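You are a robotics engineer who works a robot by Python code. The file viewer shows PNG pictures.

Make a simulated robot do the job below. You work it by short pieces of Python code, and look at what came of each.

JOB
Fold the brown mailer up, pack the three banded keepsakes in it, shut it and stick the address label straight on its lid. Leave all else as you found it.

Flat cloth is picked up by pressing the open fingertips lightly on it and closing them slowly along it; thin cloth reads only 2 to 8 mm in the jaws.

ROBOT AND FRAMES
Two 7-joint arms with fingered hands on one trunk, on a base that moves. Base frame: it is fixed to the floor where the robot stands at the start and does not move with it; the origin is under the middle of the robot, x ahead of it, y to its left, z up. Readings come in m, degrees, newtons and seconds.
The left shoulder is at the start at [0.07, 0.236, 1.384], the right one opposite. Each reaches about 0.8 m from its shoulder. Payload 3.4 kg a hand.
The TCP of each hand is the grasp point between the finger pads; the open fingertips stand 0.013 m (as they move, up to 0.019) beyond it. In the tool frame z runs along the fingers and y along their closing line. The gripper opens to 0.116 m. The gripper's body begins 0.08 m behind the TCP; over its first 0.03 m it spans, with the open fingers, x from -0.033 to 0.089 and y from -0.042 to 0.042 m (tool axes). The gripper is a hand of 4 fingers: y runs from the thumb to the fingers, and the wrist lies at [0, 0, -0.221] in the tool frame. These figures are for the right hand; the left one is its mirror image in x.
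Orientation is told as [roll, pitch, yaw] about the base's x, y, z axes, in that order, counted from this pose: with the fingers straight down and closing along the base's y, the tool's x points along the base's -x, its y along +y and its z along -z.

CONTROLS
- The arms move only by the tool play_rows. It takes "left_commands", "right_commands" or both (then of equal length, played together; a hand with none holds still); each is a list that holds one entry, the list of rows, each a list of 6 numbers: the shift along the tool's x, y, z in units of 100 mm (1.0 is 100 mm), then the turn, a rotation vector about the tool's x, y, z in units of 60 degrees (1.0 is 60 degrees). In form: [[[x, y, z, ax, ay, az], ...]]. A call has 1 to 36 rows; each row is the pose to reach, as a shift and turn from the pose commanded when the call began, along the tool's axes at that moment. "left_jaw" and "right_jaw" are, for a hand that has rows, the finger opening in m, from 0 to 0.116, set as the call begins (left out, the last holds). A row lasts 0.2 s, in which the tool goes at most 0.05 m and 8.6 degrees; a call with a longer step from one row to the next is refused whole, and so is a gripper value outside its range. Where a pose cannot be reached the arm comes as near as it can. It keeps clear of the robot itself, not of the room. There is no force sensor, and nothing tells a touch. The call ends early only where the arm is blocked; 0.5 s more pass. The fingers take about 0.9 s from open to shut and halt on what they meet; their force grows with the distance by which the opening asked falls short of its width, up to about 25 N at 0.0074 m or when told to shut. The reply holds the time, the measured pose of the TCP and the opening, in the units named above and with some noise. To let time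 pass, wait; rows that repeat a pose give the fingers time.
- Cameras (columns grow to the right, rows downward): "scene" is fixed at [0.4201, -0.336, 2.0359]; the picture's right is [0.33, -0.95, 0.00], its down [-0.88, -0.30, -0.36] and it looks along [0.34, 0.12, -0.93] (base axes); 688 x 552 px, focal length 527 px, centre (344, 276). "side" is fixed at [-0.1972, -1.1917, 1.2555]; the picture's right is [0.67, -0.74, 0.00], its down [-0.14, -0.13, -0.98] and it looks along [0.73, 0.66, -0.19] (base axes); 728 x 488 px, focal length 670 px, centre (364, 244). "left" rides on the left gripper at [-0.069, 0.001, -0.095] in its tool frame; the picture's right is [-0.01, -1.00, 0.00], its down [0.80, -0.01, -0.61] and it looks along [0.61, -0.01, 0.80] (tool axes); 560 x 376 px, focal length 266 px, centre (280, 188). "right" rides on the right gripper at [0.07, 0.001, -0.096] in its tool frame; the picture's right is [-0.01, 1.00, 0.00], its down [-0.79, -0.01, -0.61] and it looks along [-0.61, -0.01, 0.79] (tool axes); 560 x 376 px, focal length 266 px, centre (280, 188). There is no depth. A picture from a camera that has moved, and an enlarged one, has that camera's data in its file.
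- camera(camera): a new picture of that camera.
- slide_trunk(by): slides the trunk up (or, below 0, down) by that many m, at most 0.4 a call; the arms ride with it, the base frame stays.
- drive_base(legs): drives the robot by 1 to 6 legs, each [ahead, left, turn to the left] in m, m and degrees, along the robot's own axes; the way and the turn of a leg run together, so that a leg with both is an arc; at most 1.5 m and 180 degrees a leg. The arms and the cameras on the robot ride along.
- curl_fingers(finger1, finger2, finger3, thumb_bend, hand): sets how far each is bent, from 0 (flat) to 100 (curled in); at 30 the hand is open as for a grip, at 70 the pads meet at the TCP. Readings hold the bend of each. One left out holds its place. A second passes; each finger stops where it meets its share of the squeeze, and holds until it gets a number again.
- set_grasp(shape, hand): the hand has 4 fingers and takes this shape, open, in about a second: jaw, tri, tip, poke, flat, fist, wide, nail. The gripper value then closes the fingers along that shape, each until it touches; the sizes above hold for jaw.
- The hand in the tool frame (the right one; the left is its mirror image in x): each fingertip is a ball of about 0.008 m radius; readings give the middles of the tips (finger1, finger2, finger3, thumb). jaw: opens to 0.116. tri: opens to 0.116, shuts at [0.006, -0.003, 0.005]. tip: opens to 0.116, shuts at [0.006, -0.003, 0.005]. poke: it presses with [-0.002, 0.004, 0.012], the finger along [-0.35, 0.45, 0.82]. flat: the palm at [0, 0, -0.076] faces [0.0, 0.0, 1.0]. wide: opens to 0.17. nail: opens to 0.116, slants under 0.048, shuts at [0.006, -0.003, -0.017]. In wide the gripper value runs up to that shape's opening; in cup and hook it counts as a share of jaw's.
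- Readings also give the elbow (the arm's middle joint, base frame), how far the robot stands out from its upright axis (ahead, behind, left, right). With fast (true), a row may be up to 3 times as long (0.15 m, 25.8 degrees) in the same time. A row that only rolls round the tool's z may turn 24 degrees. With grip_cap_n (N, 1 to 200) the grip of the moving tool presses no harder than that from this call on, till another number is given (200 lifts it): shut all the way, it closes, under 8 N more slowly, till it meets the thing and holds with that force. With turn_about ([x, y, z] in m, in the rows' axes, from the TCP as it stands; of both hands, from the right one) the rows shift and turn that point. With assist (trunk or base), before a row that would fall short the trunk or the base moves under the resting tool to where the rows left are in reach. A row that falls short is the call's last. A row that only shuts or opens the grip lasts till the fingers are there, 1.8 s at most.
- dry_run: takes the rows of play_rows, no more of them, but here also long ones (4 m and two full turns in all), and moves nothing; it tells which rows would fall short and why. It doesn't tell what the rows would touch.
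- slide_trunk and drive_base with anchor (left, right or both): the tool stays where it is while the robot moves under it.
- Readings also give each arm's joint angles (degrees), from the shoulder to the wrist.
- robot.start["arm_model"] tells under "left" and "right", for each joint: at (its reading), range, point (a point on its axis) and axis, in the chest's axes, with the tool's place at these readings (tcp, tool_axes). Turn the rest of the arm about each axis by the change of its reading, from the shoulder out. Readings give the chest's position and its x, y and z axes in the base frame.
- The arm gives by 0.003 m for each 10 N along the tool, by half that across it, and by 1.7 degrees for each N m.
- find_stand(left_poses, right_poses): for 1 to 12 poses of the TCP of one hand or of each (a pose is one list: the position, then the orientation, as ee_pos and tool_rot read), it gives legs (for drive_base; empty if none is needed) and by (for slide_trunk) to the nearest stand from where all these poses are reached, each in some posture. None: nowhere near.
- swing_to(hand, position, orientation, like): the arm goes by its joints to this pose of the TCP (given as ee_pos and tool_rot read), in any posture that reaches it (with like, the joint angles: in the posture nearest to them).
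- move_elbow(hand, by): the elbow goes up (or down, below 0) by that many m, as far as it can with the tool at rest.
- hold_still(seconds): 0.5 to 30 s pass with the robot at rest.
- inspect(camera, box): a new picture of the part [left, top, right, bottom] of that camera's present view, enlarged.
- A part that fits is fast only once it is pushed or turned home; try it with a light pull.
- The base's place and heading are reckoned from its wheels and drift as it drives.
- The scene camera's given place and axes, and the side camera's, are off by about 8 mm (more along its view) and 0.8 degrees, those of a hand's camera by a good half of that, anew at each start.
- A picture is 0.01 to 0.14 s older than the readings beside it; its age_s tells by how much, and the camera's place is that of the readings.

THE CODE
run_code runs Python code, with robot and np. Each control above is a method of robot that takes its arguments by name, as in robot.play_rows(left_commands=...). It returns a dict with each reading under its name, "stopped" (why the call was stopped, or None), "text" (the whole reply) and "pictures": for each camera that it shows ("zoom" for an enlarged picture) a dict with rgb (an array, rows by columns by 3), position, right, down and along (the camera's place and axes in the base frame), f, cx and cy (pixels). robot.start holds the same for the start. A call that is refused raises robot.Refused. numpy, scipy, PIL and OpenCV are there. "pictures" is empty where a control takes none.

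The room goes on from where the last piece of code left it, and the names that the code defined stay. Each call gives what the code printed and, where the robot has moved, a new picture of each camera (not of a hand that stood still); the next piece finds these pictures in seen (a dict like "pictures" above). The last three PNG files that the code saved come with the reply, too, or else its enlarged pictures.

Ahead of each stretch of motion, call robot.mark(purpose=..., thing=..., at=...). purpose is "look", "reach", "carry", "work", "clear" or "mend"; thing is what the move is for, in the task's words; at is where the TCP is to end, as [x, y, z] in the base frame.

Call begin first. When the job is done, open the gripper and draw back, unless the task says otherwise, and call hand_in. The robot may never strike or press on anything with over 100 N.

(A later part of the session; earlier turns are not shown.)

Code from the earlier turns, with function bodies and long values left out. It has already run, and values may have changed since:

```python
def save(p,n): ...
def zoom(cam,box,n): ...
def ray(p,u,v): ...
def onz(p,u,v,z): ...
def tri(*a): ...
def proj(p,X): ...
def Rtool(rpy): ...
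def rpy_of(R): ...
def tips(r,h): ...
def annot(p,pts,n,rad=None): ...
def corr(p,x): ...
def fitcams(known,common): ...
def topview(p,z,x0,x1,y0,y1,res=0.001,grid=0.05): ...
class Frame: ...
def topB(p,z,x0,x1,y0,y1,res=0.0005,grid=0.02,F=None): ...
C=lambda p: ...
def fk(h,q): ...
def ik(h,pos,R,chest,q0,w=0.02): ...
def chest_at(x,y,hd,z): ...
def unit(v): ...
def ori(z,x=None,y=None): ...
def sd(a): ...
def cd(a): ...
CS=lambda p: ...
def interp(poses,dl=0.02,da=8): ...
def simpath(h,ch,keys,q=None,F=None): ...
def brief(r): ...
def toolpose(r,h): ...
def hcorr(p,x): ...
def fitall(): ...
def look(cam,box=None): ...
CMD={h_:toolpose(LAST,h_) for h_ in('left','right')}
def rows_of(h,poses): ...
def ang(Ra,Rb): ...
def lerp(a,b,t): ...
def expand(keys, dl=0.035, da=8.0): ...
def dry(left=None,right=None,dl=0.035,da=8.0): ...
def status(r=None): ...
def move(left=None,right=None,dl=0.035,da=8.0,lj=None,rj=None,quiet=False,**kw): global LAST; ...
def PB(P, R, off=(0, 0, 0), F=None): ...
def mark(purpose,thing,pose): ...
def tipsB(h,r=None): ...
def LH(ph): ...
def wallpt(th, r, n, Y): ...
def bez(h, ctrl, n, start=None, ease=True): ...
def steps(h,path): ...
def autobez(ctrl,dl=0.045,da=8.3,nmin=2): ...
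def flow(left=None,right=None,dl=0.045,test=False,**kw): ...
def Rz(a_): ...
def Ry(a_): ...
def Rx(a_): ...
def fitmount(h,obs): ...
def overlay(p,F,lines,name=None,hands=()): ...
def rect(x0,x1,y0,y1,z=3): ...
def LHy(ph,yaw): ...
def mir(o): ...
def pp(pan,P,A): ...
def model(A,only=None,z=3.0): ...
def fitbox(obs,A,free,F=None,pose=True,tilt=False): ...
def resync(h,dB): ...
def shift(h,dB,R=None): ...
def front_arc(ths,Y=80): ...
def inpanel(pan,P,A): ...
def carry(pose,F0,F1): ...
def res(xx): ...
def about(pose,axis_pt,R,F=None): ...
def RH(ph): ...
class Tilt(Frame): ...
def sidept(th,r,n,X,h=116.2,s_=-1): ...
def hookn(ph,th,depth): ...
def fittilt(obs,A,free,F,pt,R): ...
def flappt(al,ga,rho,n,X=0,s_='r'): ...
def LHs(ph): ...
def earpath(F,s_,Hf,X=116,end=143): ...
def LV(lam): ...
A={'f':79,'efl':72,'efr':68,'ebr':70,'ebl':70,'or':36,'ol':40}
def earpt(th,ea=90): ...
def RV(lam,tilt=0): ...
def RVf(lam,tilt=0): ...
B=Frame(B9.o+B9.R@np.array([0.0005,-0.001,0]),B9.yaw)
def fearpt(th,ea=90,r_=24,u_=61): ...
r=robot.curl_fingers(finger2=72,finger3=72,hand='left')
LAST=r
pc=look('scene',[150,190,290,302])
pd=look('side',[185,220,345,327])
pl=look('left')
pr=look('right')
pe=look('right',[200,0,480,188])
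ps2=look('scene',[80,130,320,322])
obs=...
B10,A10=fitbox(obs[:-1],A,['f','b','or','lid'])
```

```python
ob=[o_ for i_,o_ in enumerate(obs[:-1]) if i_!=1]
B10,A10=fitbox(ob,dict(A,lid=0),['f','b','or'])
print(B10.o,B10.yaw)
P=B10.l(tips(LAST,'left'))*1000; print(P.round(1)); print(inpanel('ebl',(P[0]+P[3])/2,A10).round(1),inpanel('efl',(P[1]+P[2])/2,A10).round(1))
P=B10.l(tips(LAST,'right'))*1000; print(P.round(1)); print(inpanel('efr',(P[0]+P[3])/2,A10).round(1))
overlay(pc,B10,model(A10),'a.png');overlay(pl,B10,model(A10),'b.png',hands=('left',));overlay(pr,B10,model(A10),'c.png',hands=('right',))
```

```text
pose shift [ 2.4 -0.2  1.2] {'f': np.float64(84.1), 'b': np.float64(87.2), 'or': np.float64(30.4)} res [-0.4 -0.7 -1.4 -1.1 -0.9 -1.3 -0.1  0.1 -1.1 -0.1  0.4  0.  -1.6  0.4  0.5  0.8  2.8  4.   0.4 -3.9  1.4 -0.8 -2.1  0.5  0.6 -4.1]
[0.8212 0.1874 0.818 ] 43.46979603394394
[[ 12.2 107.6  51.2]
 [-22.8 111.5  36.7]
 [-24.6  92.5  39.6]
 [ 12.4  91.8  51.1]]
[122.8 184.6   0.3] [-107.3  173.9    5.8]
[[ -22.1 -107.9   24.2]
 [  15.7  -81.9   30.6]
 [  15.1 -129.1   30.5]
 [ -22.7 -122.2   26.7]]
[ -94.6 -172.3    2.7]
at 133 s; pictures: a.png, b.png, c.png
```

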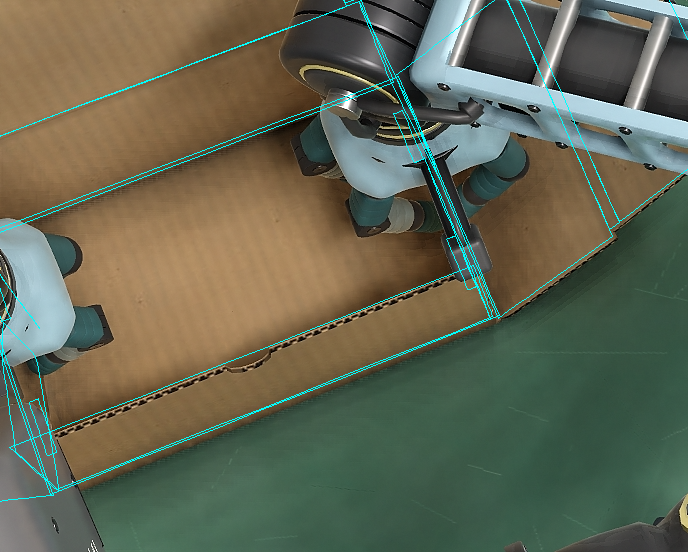

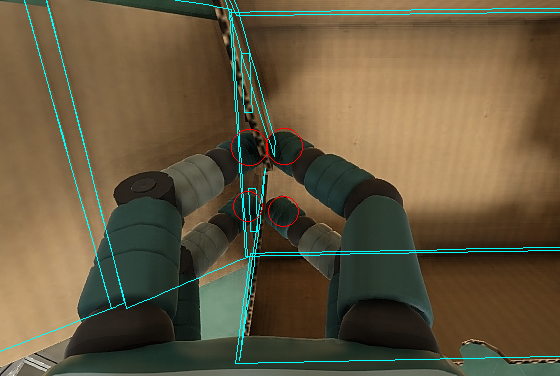

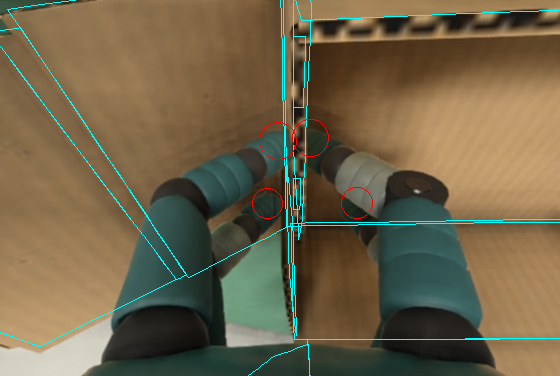

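```python
B=Frame(B10.o+B10.R@np.array([-0.001,-0.0007,0]),B10.yaw-0.3); A.update(A10)
mark('work','front wall of the brown mailer',shift('right',(1.5,0,-4.5)))
move([shift('left',(-0.5,0,-1))],[shift('right',(1.5,0,-4.5))],0.04,8)
r=robot.curl_fingers(finger2=82,finger3=80,hand='left'); LAST=r
print(r['left_bend'],tipsB('left'),tipsB('right')); status()
pc=look('scene',[150,190,290,302]); overlay(pc,B,model(A),'a.png'); save(look('left',[190,100,400,241]),'b.png')
```

```text
t 133.8 stopped None
left B [ -5.2 100.3  47.5] err(B) [ 1.3 -0.1  1.1] aerr [-0.2 -0.5 -0.2] open 0.0 q [64, 18, -94, 87, -132, 71, -16] elb [0.4189, 0.32, 1.1548]
right B [  -0.8 -117.8   31.1] err(B) [-1.9 -1.5  3.6] aerr [ 0.   0.2 -0.1] open 0.0 q [44, 40, -66, 92, -132, 77, 140] elb [0.854, -0.227, 1.1181]
[70.0, 69.0, 71.0, 70.0] [[ 13.  109.3  50.6]
 [-23.  110.2  36.9]
 [-22.6  95.5  38.4]
 [ 12.7  95.1  49.5]] [[ -18.5 -107.4   23.4]
 [  19.1  -81.2   29.8]
 [  18.7 -128.4   29.6]
 [ -19.1 -121.7   25.9]]
t 135.1 stopped None
left B [ -5.8 100.5  47.5] err(B) [0.8 0.  1.1] aerr [-0.  -0.5 -0.1] open 0.0 q [64, 19, -94, 87, -132, 71, -16] elb [0.4191, 0.3171, 1.1537]
right B [  -0.8 -117.8   31.1] err(B) [-1.9 -1.5  3.6] aerr [ 0.   0.2 -0.1] open 0.0 q [44, 40, -66, 92, -132, 76, 140] elb [0.854, -0.227, 1.1181]
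at 135 s; pictures: scene, side, a.png, b.png
```

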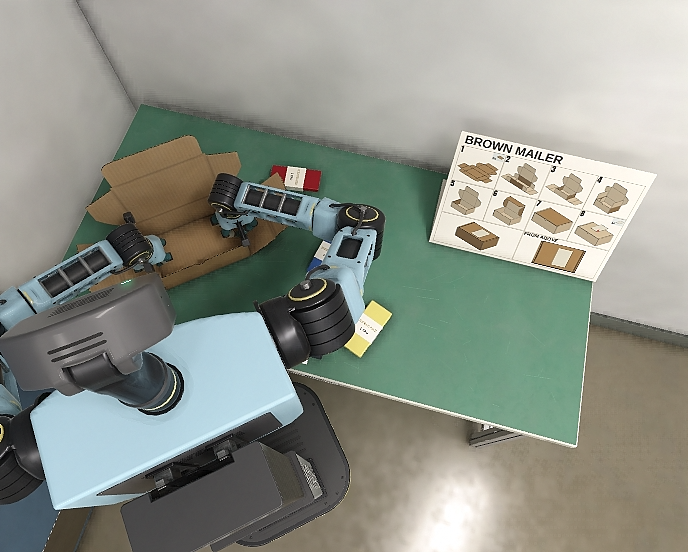

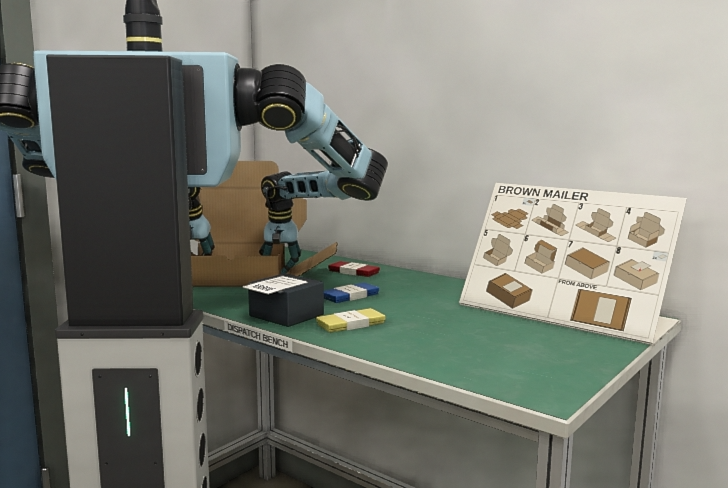

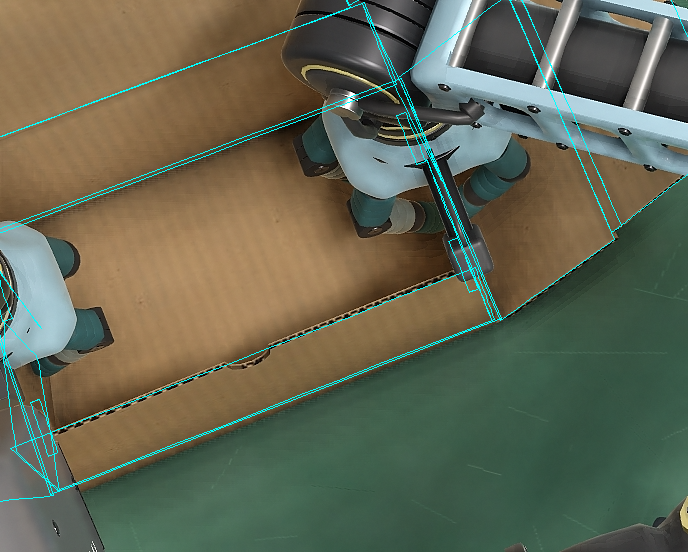

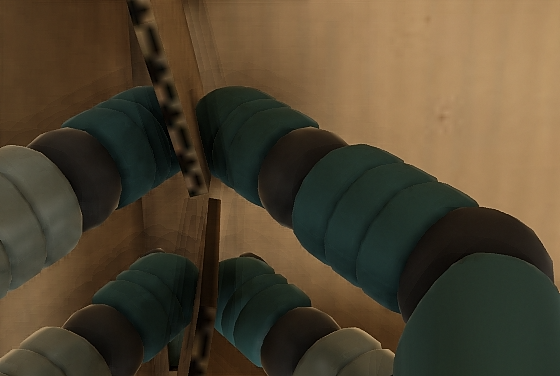

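```python
mark('work','front and back walls of the brown mailer',shift('right',(2,0,-4)))
r=robot.curl_fingers(finger3=62,hand='left'); LAST=r
print(r['left_bend'],tipsB('left'))
move([shift('left',(-2,0,-2.5))],[shift('right',(2.5,0,-3.5))],0.04,8)
print(tipsB('left'),tipsB('right'))
A.update(f=90,b=90)
pc=look('scene',[150,190,290,302]); overlay(pc,B,model(A),'a.png'); ps2=look('scene',[80,130,320,322]); overlay(ps2,B,model(A),'b.png'); pl=look('left'); overlay(pl,B,model(A),'c.png',hands=('left',))
```

```text
[70.0, 77.0, 61.0, 73.0] [[ 14.  109.7  50.5]
 [-23.3  96.3  43.8]
 [-22.5  79.3  35.4]
 [ 13.3  94.3  51.9]]
t 137.4 stopped None
left B [-7.9 98.1 46.5] err(B) [ 0.7 -2.3  2.6] aerr [-0.2 -0.4 -0.2] open 0.0 q [64, 19, -94, 87, -133, 71, -16] elb [0.4196, 0.3172, 1.1548]
right B [   0.3 -116.5   26. ] err(B) [-3.3 -0.2  2. ] aerr [ 0.   0.2 -0.1] open 0.0 q [44, 40, -66, 91, -132, 76, 140] elb [0.8512, -0.2226, 1.1159]
[[ 10.8 106.1  49.4]
 [-25.7  95.3  41.1]
 [-24.4  77.9  34.9]
 [ 11.1  91.9  50.7]] [[ -17.9 -105.4   18.8]
 [  20.2  -79.9   24.7]
 [  19.8 -127.1   24.5]
 [ -17.9 -118.5   20.1]]
at 137 s; pictures: scene, right, side, a.png, b.png, c.png
```

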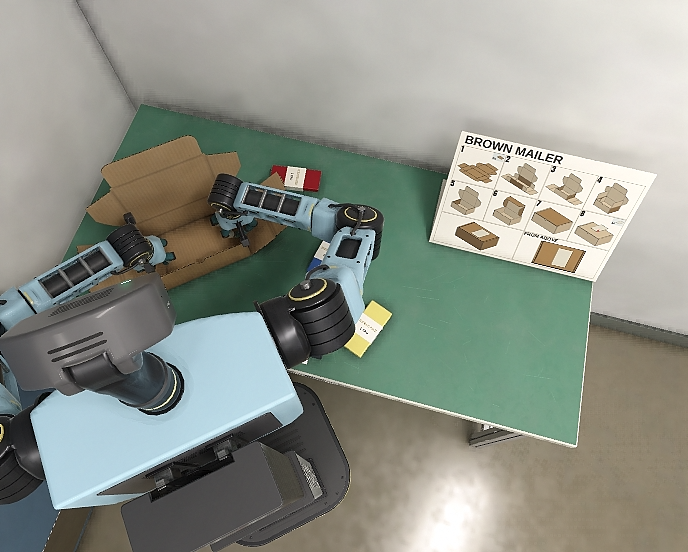

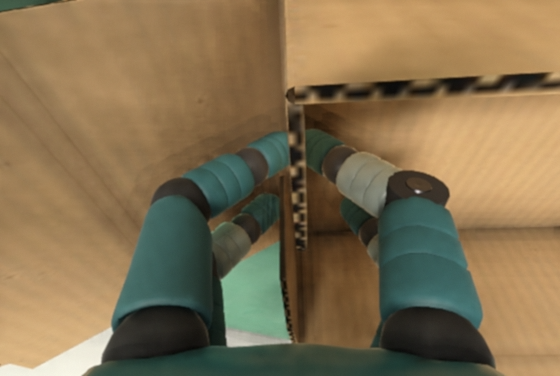

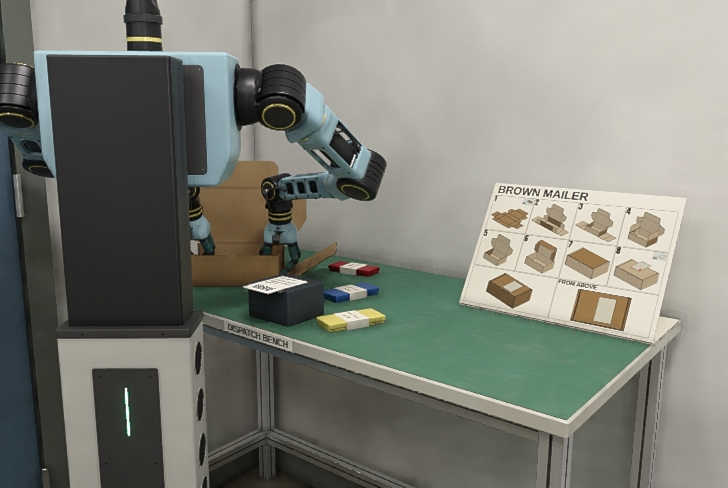

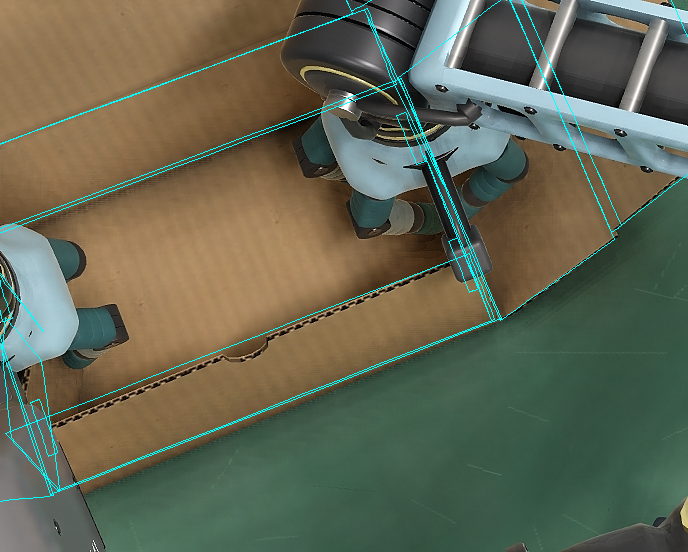

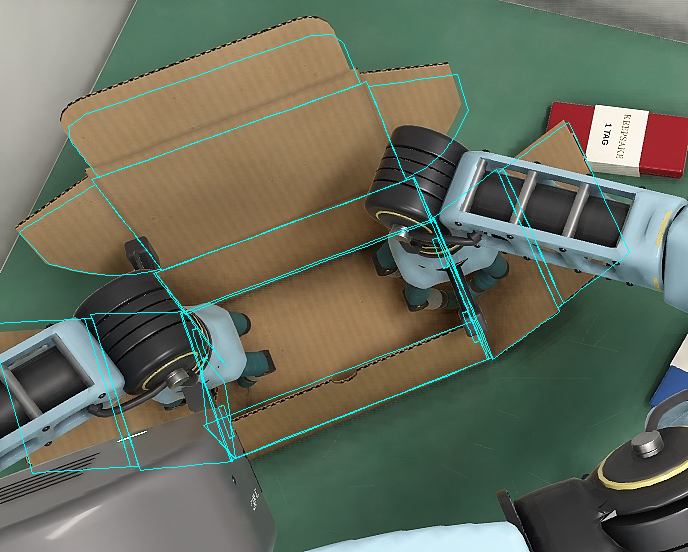

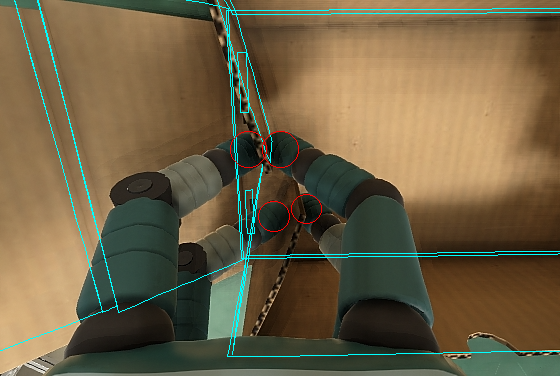

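```python
mark('reach','front left ear of the brown mailer',CMD['left'])
r=robot.curl_fingers(finger2=86,finger3=74,hand='left'); LAST=r
print(r['left_bend'],tipsB('left'),r['left_fingertips'])
A.update(f=88,b=87,efl=118)
pc=look('scene',[150,190,290,302]); overlay(pc,B,model(A),'a.png'); save(look('left',[190,100,400,241]),'b.png'); pl=look('left'); overlay(pl,B,model(A),'c.png',hands=('left',))
```

```text
[70.0, 76.0, 62.0, 73.0] [[ 11.8 104.7  46.6]
 [-27.1  96.4  42.1]
 [-24.9  79.2  34.9]
 [ 12.2  91.3  49.1]] [[-0.0189, 0.0068, 0.0056], [0.0193, -0.0022, -0.0023], [0.0192, -0.0194, 0.0054], [-0.0203, -0.0066, 0.0035]]
at 138 s; pictures: scene, side, a.png, b.png, c.png
```

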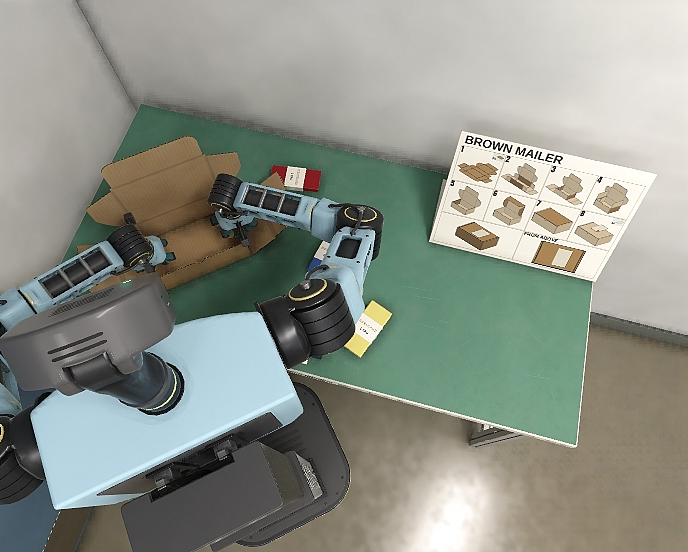

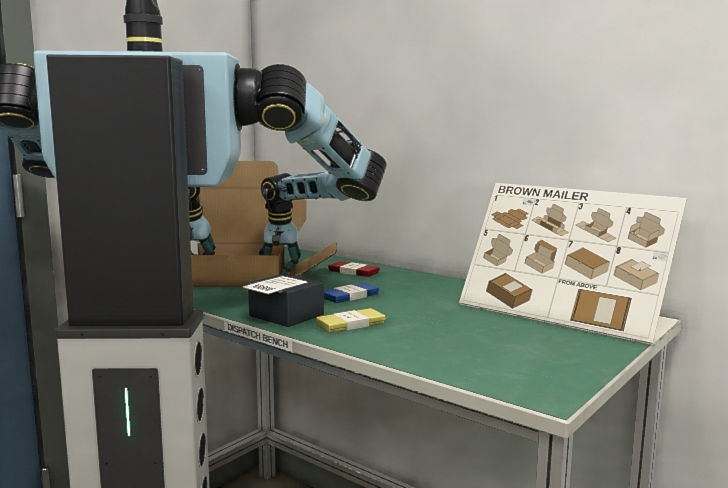

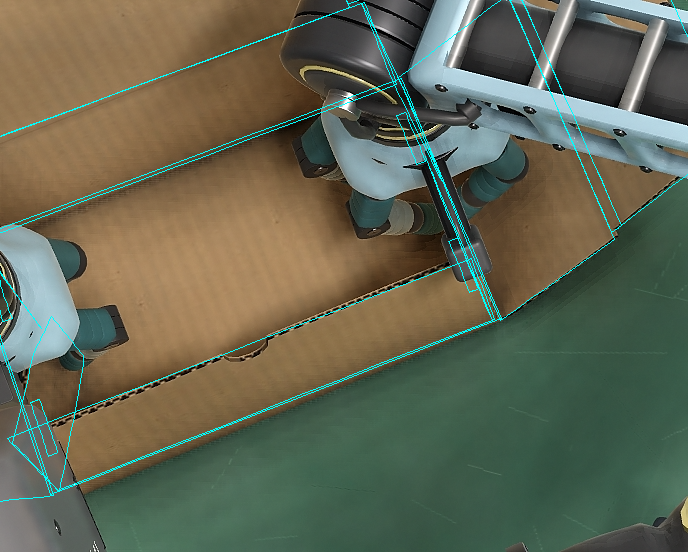

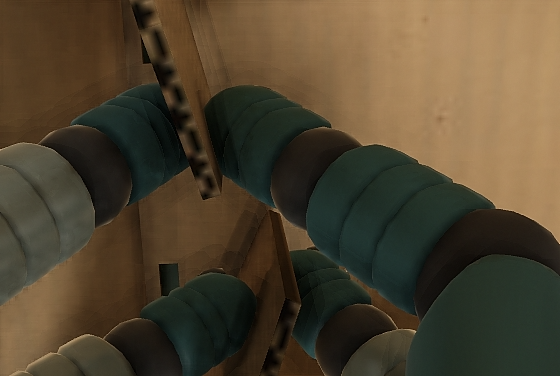

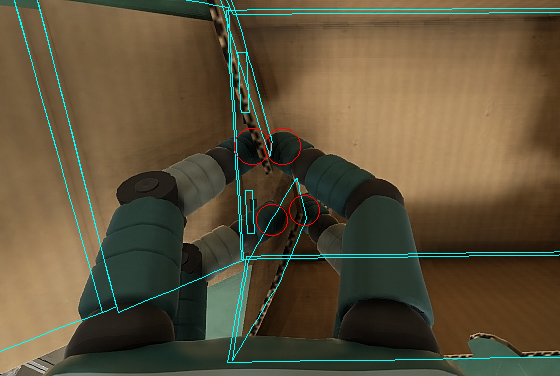

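```python
mark('clear','right ears of the brown mailer',PB((0,-116,110),RV(0)))
r=robot.curl_fingers(finger1=38,finger2=38,finger3=67,thumb_bend=67,hand='right'); LAST=r
print(r['right_bend'],r['right_fingertips'],tipsB('right'),tipsB('left'))
pc=look('scene',[150,190,290,302]); overlay(pc,B,model(A),'a.png'); pr=look('right'); save(pr,'b.png')
```

```text
[41.0, 38.0, 67.0, 64.0] [[0.0186, 0.0495, 0.0064], [-0.0193, 0.0538, 0.0052], [-0.0189, -0.0123, 0.0047], [0.0184, -0.0213, 0.0072]] [[ -13.6  -67.7   17.1]
 [  23.6  -63.9   24.7]
 [  22.  -130.    25.7]
 [ -14.5 -138.5   17. ]] [[ 11.6 104.9  47.3]
 [-27.3  96.6  42.8]
 [-24.4  81.   35.5]
 [ 12.   91.5  49.8]]
at 140 s; pictures: scene, right, side, a.png, b.png
```

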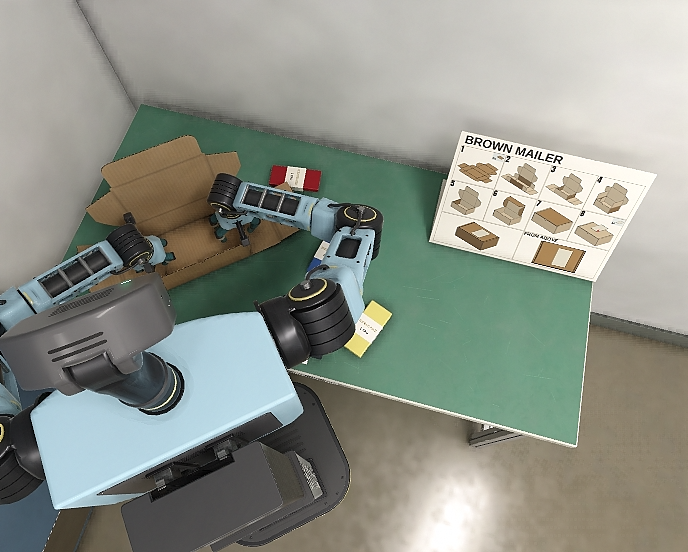

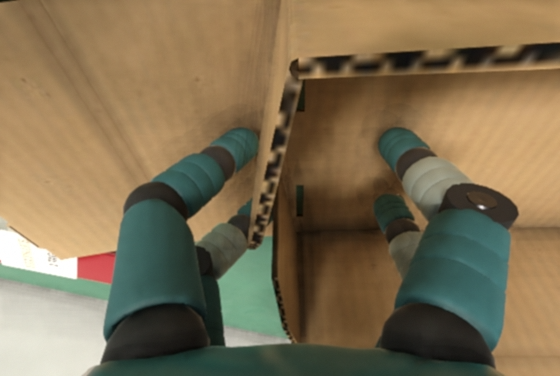

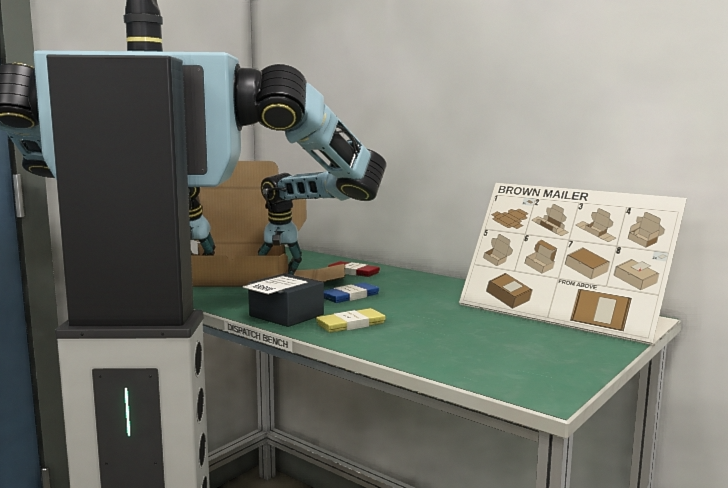

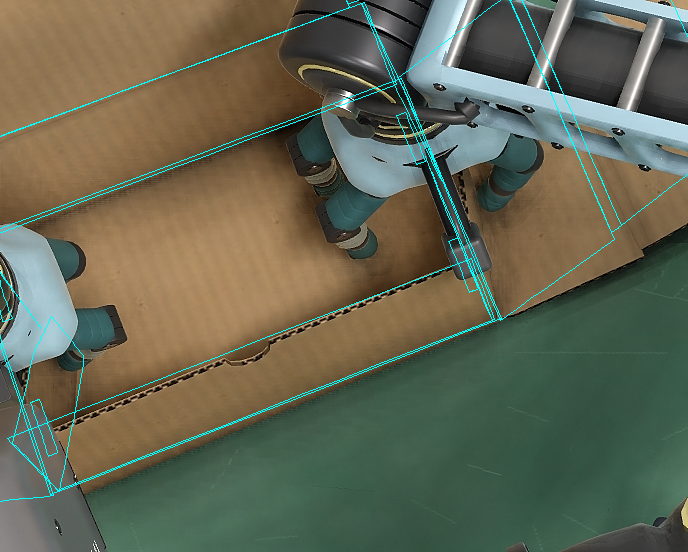

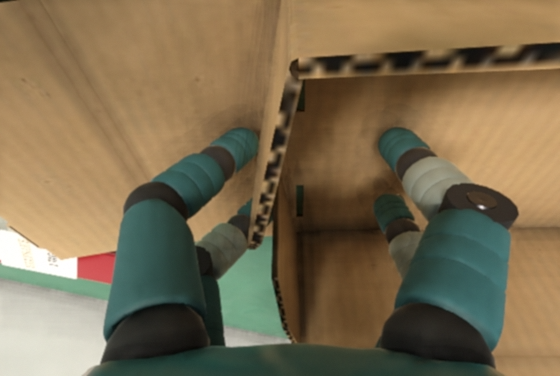

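```python
OI=(0,54,5); OO=(0,-12.3,4.5)
path=[shift('right',d_) for d_ in [(0,9,5),(0,12,18),(0,12,40),(0,11,64)]]
path+=[PB((0,y_,z_),RV(l_,t_),OI) for y_,z_,l_,t_ in [(-56,112,7,2),(-78,130,4,6),(-112,140,1,11),(-150,144,0,16),(-188,144,0,21),(-224,141,0,25),(-254,134,0,25),(-276,120,0,25),(-287,102,0,25)]]
print(steps('right',path))
r=dry(None,path,0.05,8.55)
if 'every row' in r['text']:
    mark('reach','right side flap of the brown mailer',path[-1])
    move(None,path,0.05,8.55)
    print(LAST['right_bend'],tipsB('right'),tipsB('left'))
    A.update(f=86,efr=80,ebr=82)
    pd=look('side',[200,200,400,334]); overlay(pd,B,model(A),'a.png',hands=('right',)); pc=look('scene',[190,170,330,282]); overlay(pc,B,model(A),'b.png'); pr=look('right'); overlay(pr,B,model(A),'c.png',hands=('right',))
```

```text
(np.float64(0.0373), np.float64(5.8))
13 rows: every row is in reach
right fingertips at the last pose, as now bent (base frame): [[1.005, -0.039, 0.917], [1.03, -0.011, 0.92], [1.071, -0.055, 0.892], [1.048, -0.086, 0.886]]
t 143.6 stopped None
left B [-8.6 99.8 47.5] err(B) [-0.  -0.6  3.6] aerr [-0.3 -0.2 -0.2] open 0.0 q [64, 19, -94, 87, -132, 71, -16] elb [0.4188, 0.3148, 1.1564]
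right B [  -1.4 -339.6   84.4] err(B) [-1.4 -1.6  0.7] aerr [ 0.2 -0.  -0.2] open 0.0553 q [42, 58, -46, 61, -85, 82, 83] elb [0.8711, -0.3033, 1.168]
[38.0, 38.0, 67.0, 67.0] [[ -20.1 -288.9  102.6]
 [  18.  -288.8  102.6]
 [  17.4 -348.8   74.9]
 [ -21.7 -351.3   70.6]] [[ 11.2 106.3  48. ]
 [-27.7  97.9  43.7]
 [-24.8  82.4  36.4]
 [ 11.6  92.9  50.5]]
at 144 s; pictures: scene, right, side, a.png, b.png, c.png
```

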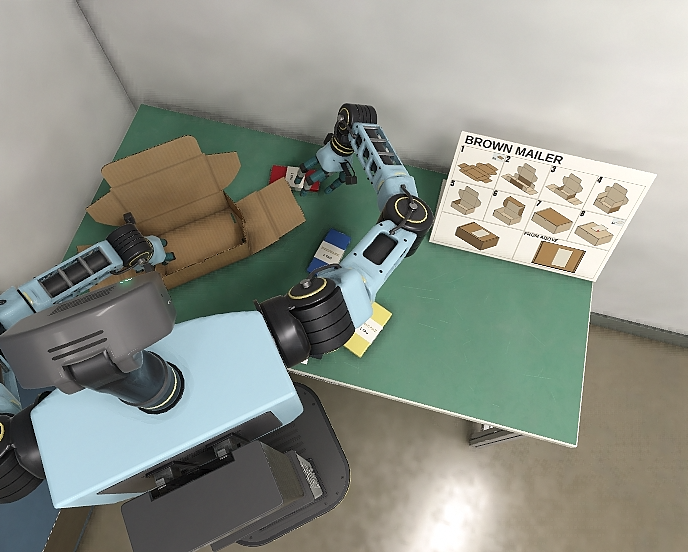

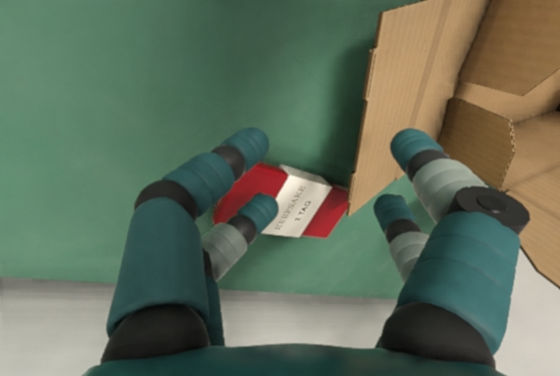

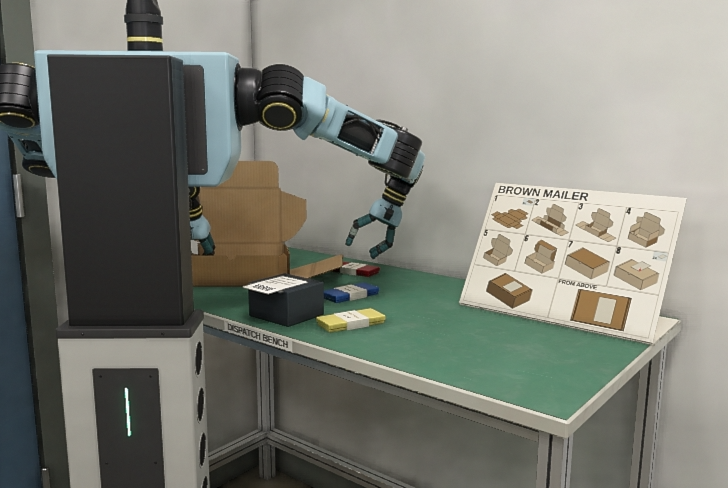

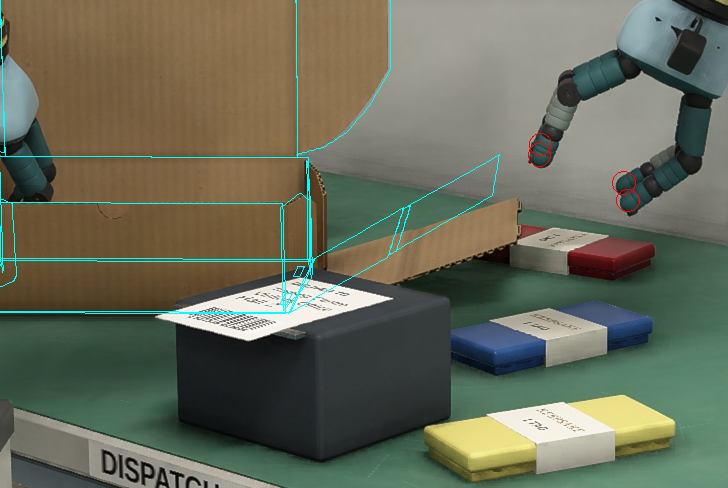

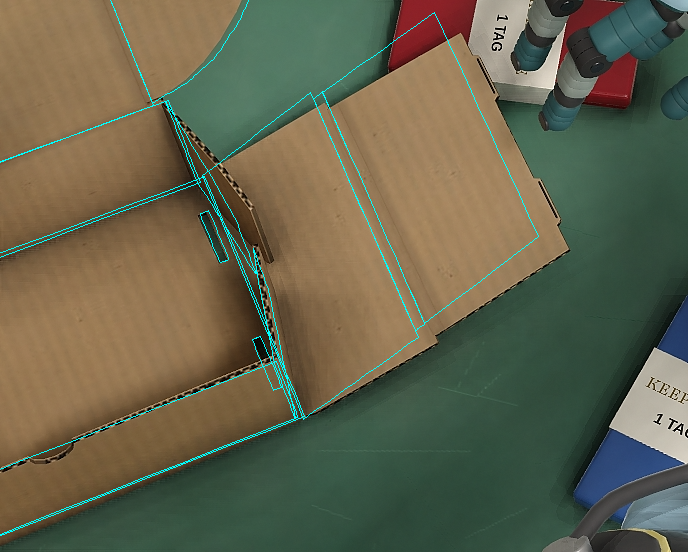

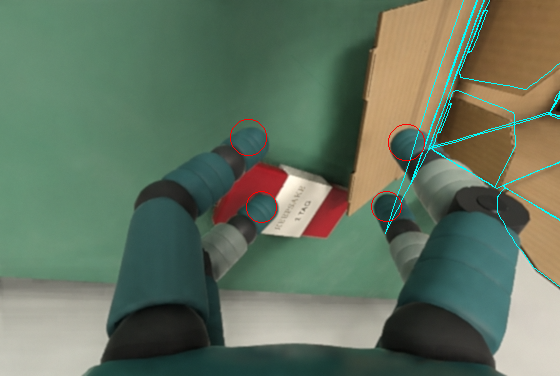

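```python
obs=[(pc,'ir',(70.4,-280.8,3),(461,34)),(pc,'ir',(-70.4,-280.8,3),(569,249)),(pc,'or',(-77.4,-198,3),(436,343)),(pc,'base',(56,-110,3),(199,214)),(pc,'base',(24,-110,3),(221,263)),(pc,'base',(-24,-110,3),(252,339)),
(pc,'ebr',(136.5,-187.5,1.5),(253,208)),(pc,'ebr',(83,-187.5,1.5),(271,261)),(pc,'efr',(-136.5,-187.5,1.5),(258,246)),(pc,'f',(-155,-11,1.5),(72,441)),(pc,'f',(-155,11,1.5),(29,459)),(pc,'b',(152.5,-116.2,1.5),(165,101)),
(pd,'ir',(70.4,-280.8,3),(517,198)),(pr,'ir',(70.4,-280.8,3),(350,215)),(pr,'ir',(-70.4,-280.8,3),(381,12))]
B11,A11=fitbox(obs,dict(A,**{'or':17}),['f','b','or','efr','ebr'])
overlay(pc,B11,model(A11),'a.png'); save(look('right',[400,0,560,160]),'b.png'); save(look('left',[190,100,400,241]),'c.png')
for e_,sx in(('efr',-1),('ebr',1)):
    c_=pp(e_,(sx*80,-184,0),A11); print(e_,c_.round(1),'gap to flap',inpanel('or',c_,A11).round(1))
```

```text
pose shift [-2.5  0.5  1.3] {'f': np.float64(88.6), 'b': np.float64(86.5), 'or': np.float64(18.2), 'efr': np.float64(78.6), 'ebr': np.float64(74.4)} res [-0.7 -1.5 -0.4 -0.5 -0.3 -1.  -0.9  0.7 -1.1  0.6  0.1 -0.1 -0.3  0.   0.7  0.5 -0.1 -0.5  0.3  0.  -0.   0.  -1.   0.  -0.7 -2.2 -3.6  0.5 -0.5 -2.8]
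efr [ -10.2 -131.1    6.8] gap to flap [ -10.2 -132.1    2.9]
ebr [  11.8 -135.9    9.1] gap to flap [  11.8 -137.5    3.6]
at 144 s; pictures: a.png, b.png, c.png
```

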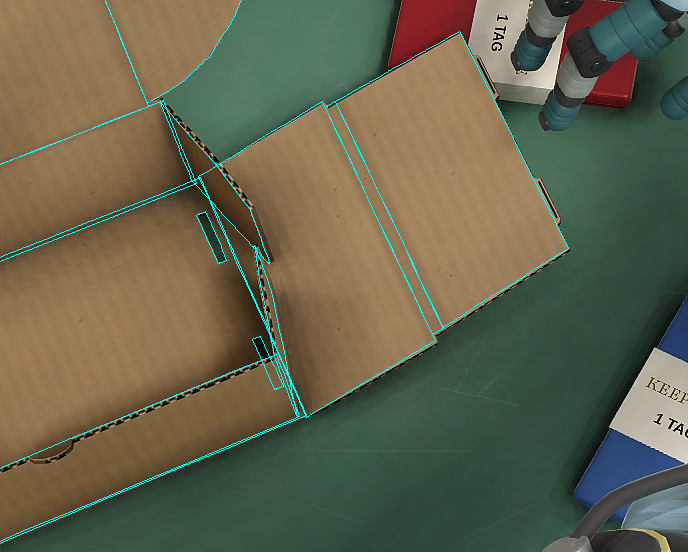

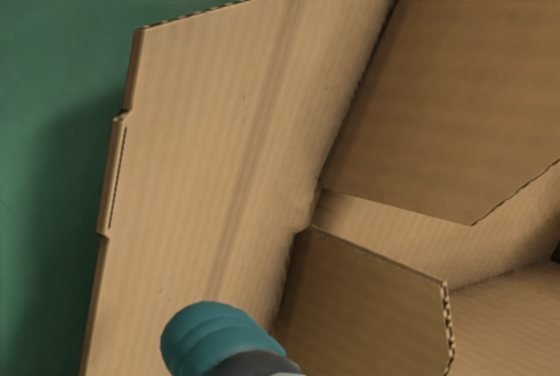

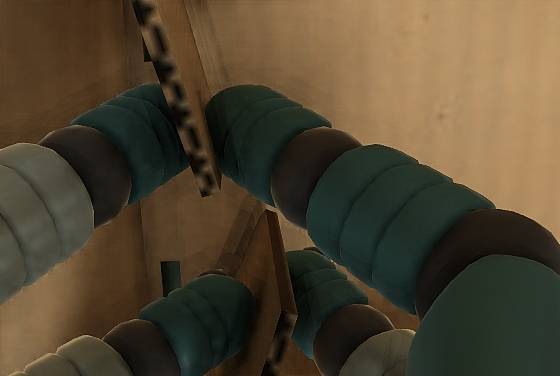

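```python
B=Frame((B.o+B11.o)/2,(B.yaw+B11.yaw)/2); A.update(A11)
pk=look('right',[190,140,390,274]); save(pk,'a.png')
im=topB(pr,0.019,-0.06,0.16,-0.42,-0.22); im.save('b.png')
pk2=look('scene',[260,150,340,214]); im=topB(pk2,0.019,-0.02,0.18,-0.42,-0.22); im.save('c.png')
```

```text
at 144 s; pictures: a.png, b.png, c.png
```

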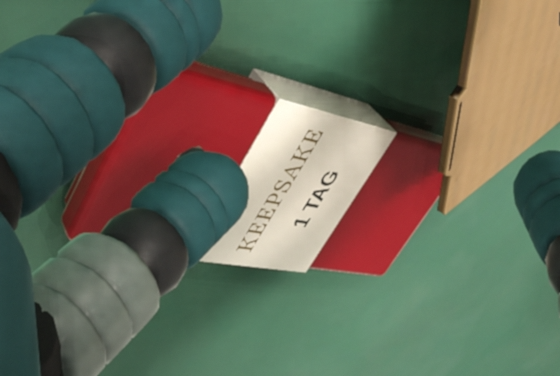

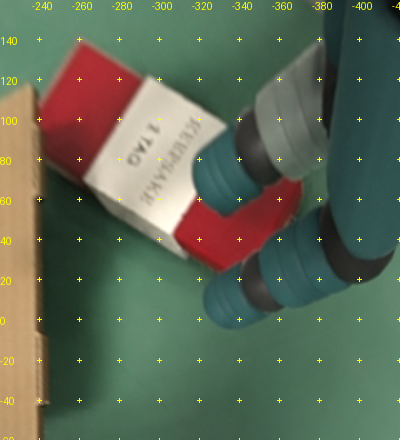

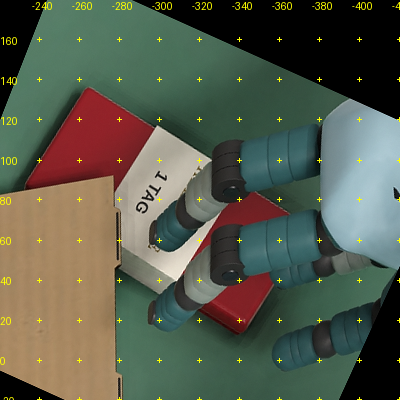

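```python
XH=-22
path=[PB((x_,y_,z_),RV(0,t_),OI) for x_,y_,z_,t_ in [(-10,-292,82,24),(-19,-295,60,23),(XH,-293,44,23),(XH,-286,42,23),(XH,-279,43,23),(XH,-274,50,24),(XH,-269.5,58,25),(XH,-264.5,66,25),(XH,-259,74,25),(XH,-253,81,25),(XH,-247,88,25)]]
print(steps('right',path))
r=dry(None,path,0.05,8.55)
if 'every row' in r['text']:
    mark('work','right side flap of the brown mailer',path[-1])
    move(None,path,0.05,8.55)
    print(LAST['right_bend'],tipsB('right'),tipsB('left'))
    A.update({'or':39},efr=84,ebr=83)
    pd=look('side',[200,200,400,334]); overlay(pd,B,model(A),'a.png',hands=('right',)); pc=look('scene',[190,170,330,282]); overlay(pc,B,model(A),'b.png'); save(look('left',[190,100,400,241]),'c.png')
```

```text
(np.float64(0.0232), np.float64(1.2))
11 rows: every row is in reach
right fingertips at the last pose, as now bent (base frame): [[0.96, -0.022, 0.906], [0.988, 0.005, 0.906], [1.029, -0.039, 0.878], [1.004, -0.067, 0.875]]
t 146.3 stopped None
left B [-6.4 99.6 47.9] err(B) [-0.2 -0.6  4. ] aerr [-0.3 -0.1 -0.3] open 0.0 q [64, 19, -94, 87, -132, 71, -16] elb [0.4188, 0.3148, 1.1564]
right B [ -23.4 -297.7   69.3] err(B) [-1.4  0.4 -0.4] aerr [ 0.1 -0.  -0.1] open 0.0543 q [36, 61, -46, 73, -85, 76, 90] elb [0.8613, -0.3203, 1.1647]
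[39.0, 38.0, 67.0, 67.0] [[ -42.5 -247.7   87.9]
 [  -4.  -246.8   87.4]
 [  -4.5 -306.9   59.8]
 [ -43.6 -309.4   55.5]] [[ 13.6 105.8  48.4]
 [-25.4  99.   45.6]
 [-23.4  82.8  38.1]
 [ 12.7  93.1  50.9]]
at 146 s; pictures: scene, right, side, a.png, b.png, c.png
```

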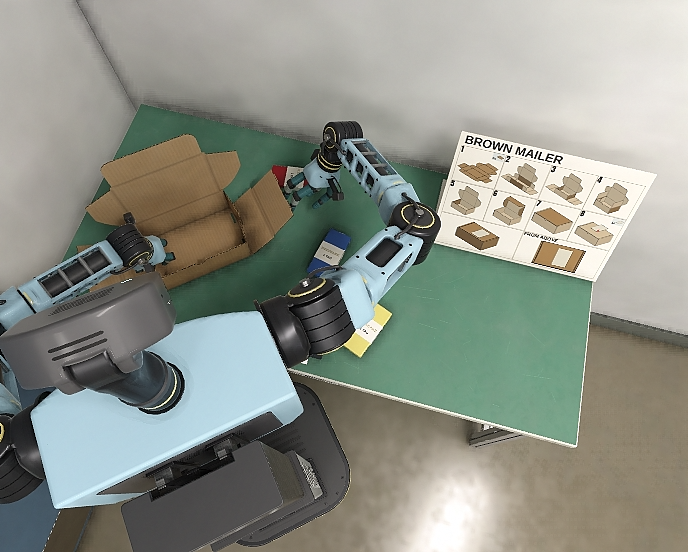

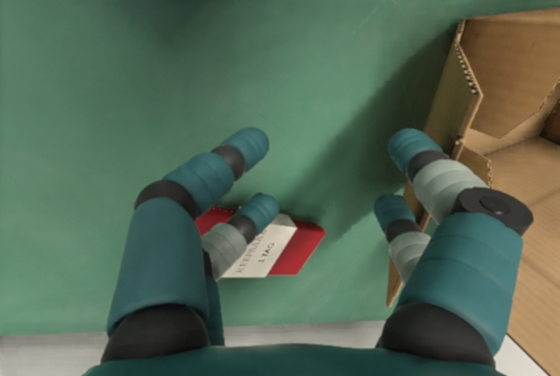

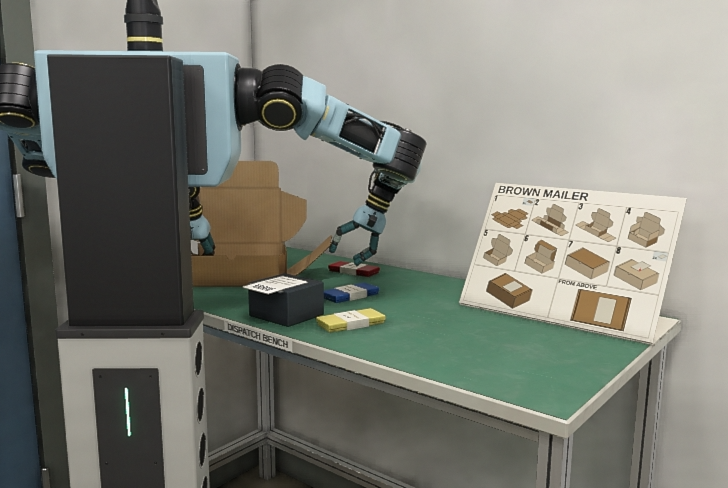

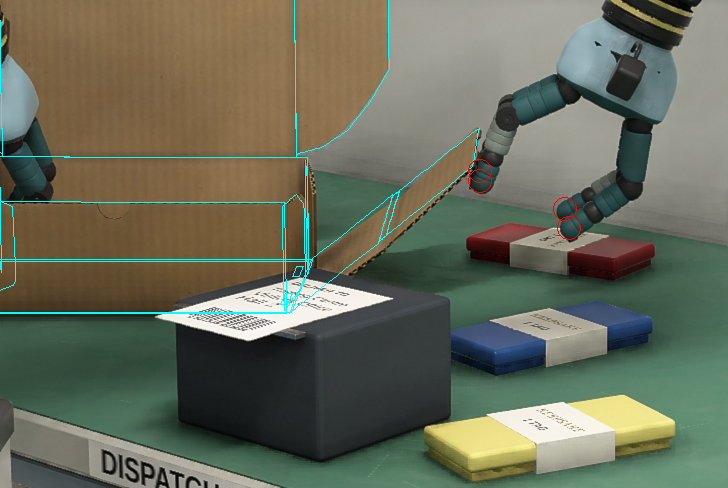

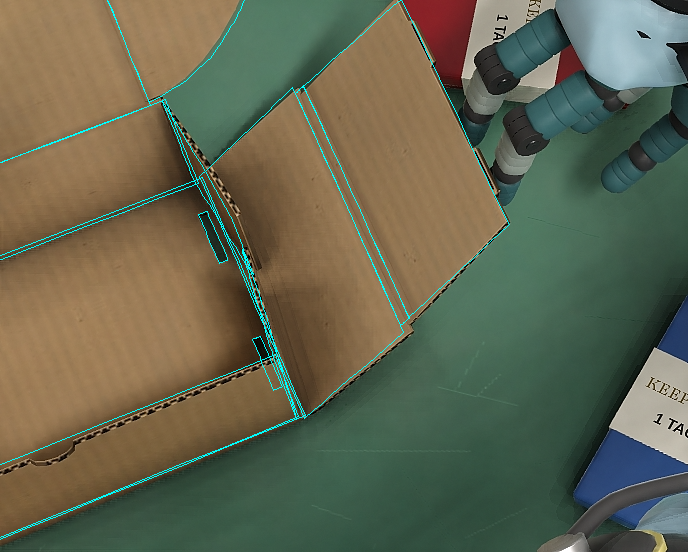

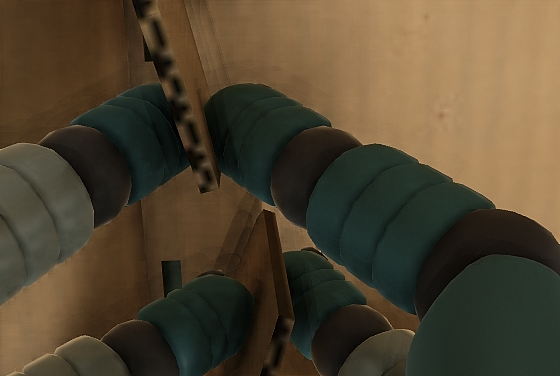

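```python
pts=[(-21,-237,101),(-20,-219,114.5),(-18,-197,124.7),(-16,-177.6,132.5),(-14,-158.4,137.4),(-12,-141.4,139),(-10,-126.9,138.7)]
for ga,rho in [(15,51),(30,49),(45,48),(60,47),(75,46),(90,45)]:
    q_=flappt(91.5,ga,rho,10.3,-8); pts.append(tuple(q_))
print(np.round(pts,1))
path=[PB(q_,RV(0,25),OI) for q_ in pts]
lp=[shift('left',(0,0,-min(2,0.7*(k_+1)))) for k_ in range(len(path))]
r=dry(lp,path,0.05,8.55)
if 'every row' in r['text']:
    mark('work','right side wall of the brown mailer',path[-1])
    move(lp,path,0.05,8.55)
    print(LAST['right_bend'],tipsB('right'),tipsB('left'))
    A.update({'or':91.5,'sr':45,'ir':45},efr=92,ebr=92,f=86)
    pd=look('side',[200,200,360,307]); overlay(pd,B,model(A),'a.png',hands=('right',)); pr=look('right'); overlay(pr,B,model(A),'b.png',hands=('right',)); pl=look('left'); overlay(pl,B,model(A),'c.png')
```

```text
[[ -21.  -237.   101. ]
 [ -20.  -219.   114.5]
 [ -18.  -197.   124.7]
 [ -16.  -177.6  132.5]
 [ -14.  -158.4  137.4]
 [ -12.  -141.4  139. ]
 [ -10.  -126.9  138.7]
 [  -8.  -111.6  138.4]
 [  -8.   -98.6  133.6]
 [  -8.   -86.9  126.6]
 [  -8.   -77.5  117.2]
 [  -8.   -70.8  106. ]
 [  -8.   -67.3   93.8]]
13 rows: every row is in reach
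left fingertips at the last pose, as now bent (base frame): [[0.755, 0.272, 0.862], [0.733, 0.239, 0.858], [0.745, 0.229, 0.85], [0.764, 0.261, 0.864]]
right fingertips at the last pose, as now bent (base frame): [[0.847, 0.117, 0.912], [0.874, 0.144, 0.912], [0.915, 0.101, 0.884], [0.89, 0.073, 0.88]]
t 149.6 stopped None
left B [-6.1 98.7 46.5] err(B) [ 0.1 -1.6  4.6] aerr [-0.3 -0.3 -0.2] open 0.0 q [64, 18, -94, 87, -132, 71, -16] elb [0.4195, 0.3145, 1.1536]
right B [  -9.5 -117.3   77.6] err(B) [-1.5  1.   2.1] aerr [ 0.3  0.1 -0.2] open 0.0574 q [41, 48, -53, 88, -98, 73, 118] elb [0.861, -0.2625, 1.1313]
[37.0, 38.0, 67.0, 67.0] [[ -28.3  -64.8   98.4]
 [  10.   -66.6   95.9]
 [   9.3 -126.5   68.1]
 [ -29.8 -129.    63.8]] [[ 13.2 106.5  48.6]
 [-25.   98.5  44.1]
 [-22.9  81.5  35.1]
 [ 12.7  91.6  50.2]]
at 150 s; pictures: scene, right, side, a.png, b.png, c.png
```

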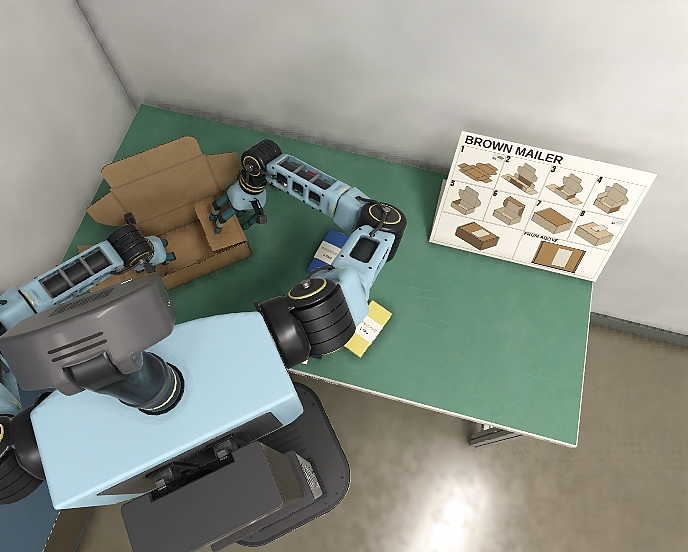

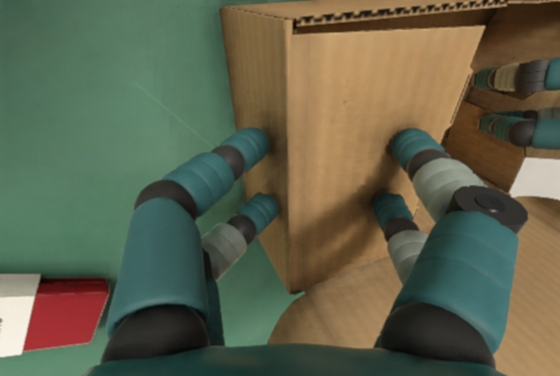

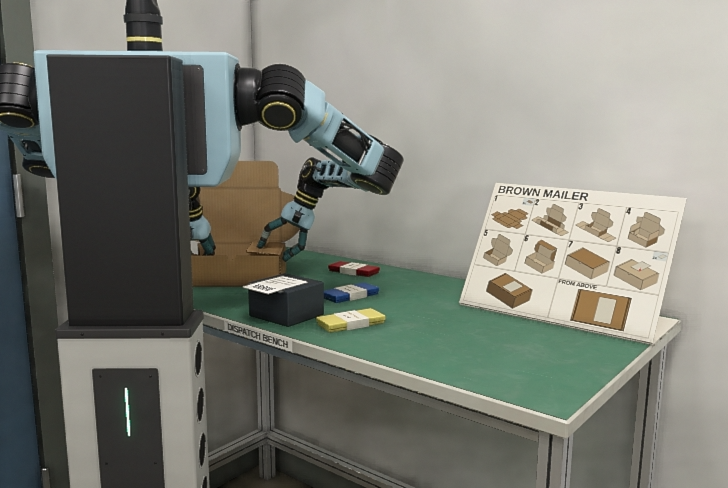

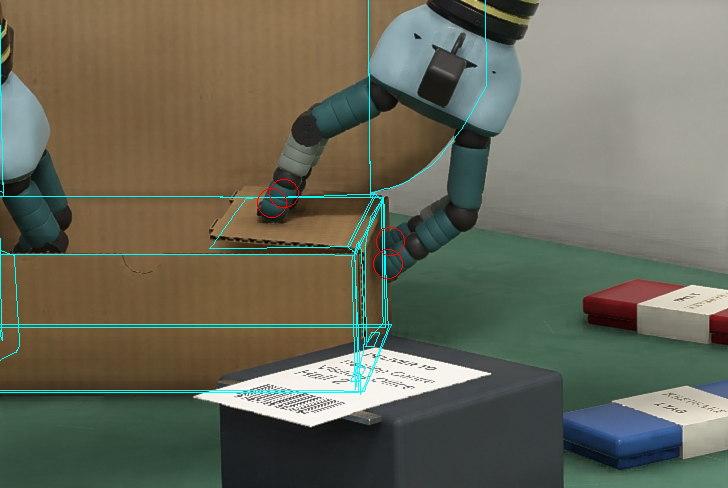

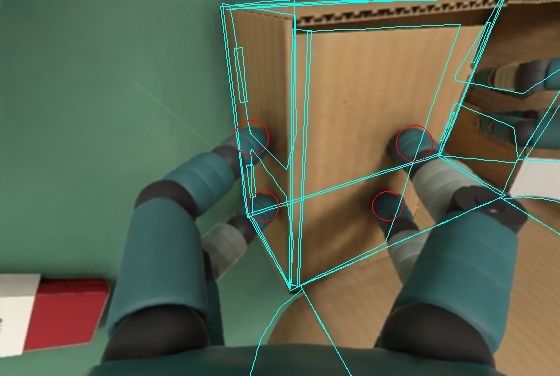

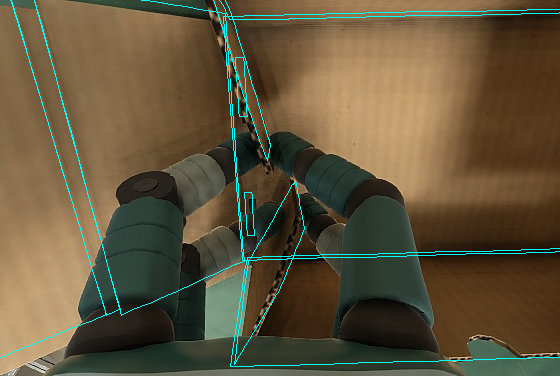

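```python
save(look('right',[220,0,400,120]),'a.png'); save(look('side',[240,232,300,272]),'b.png'); pc=look('scene',[180,185,270,257]); overlay(pc,B,model(A,only=['base','f','b']),'c.png')
```

```text
at 150 s; pictures: a.png, b.png, c.png
```

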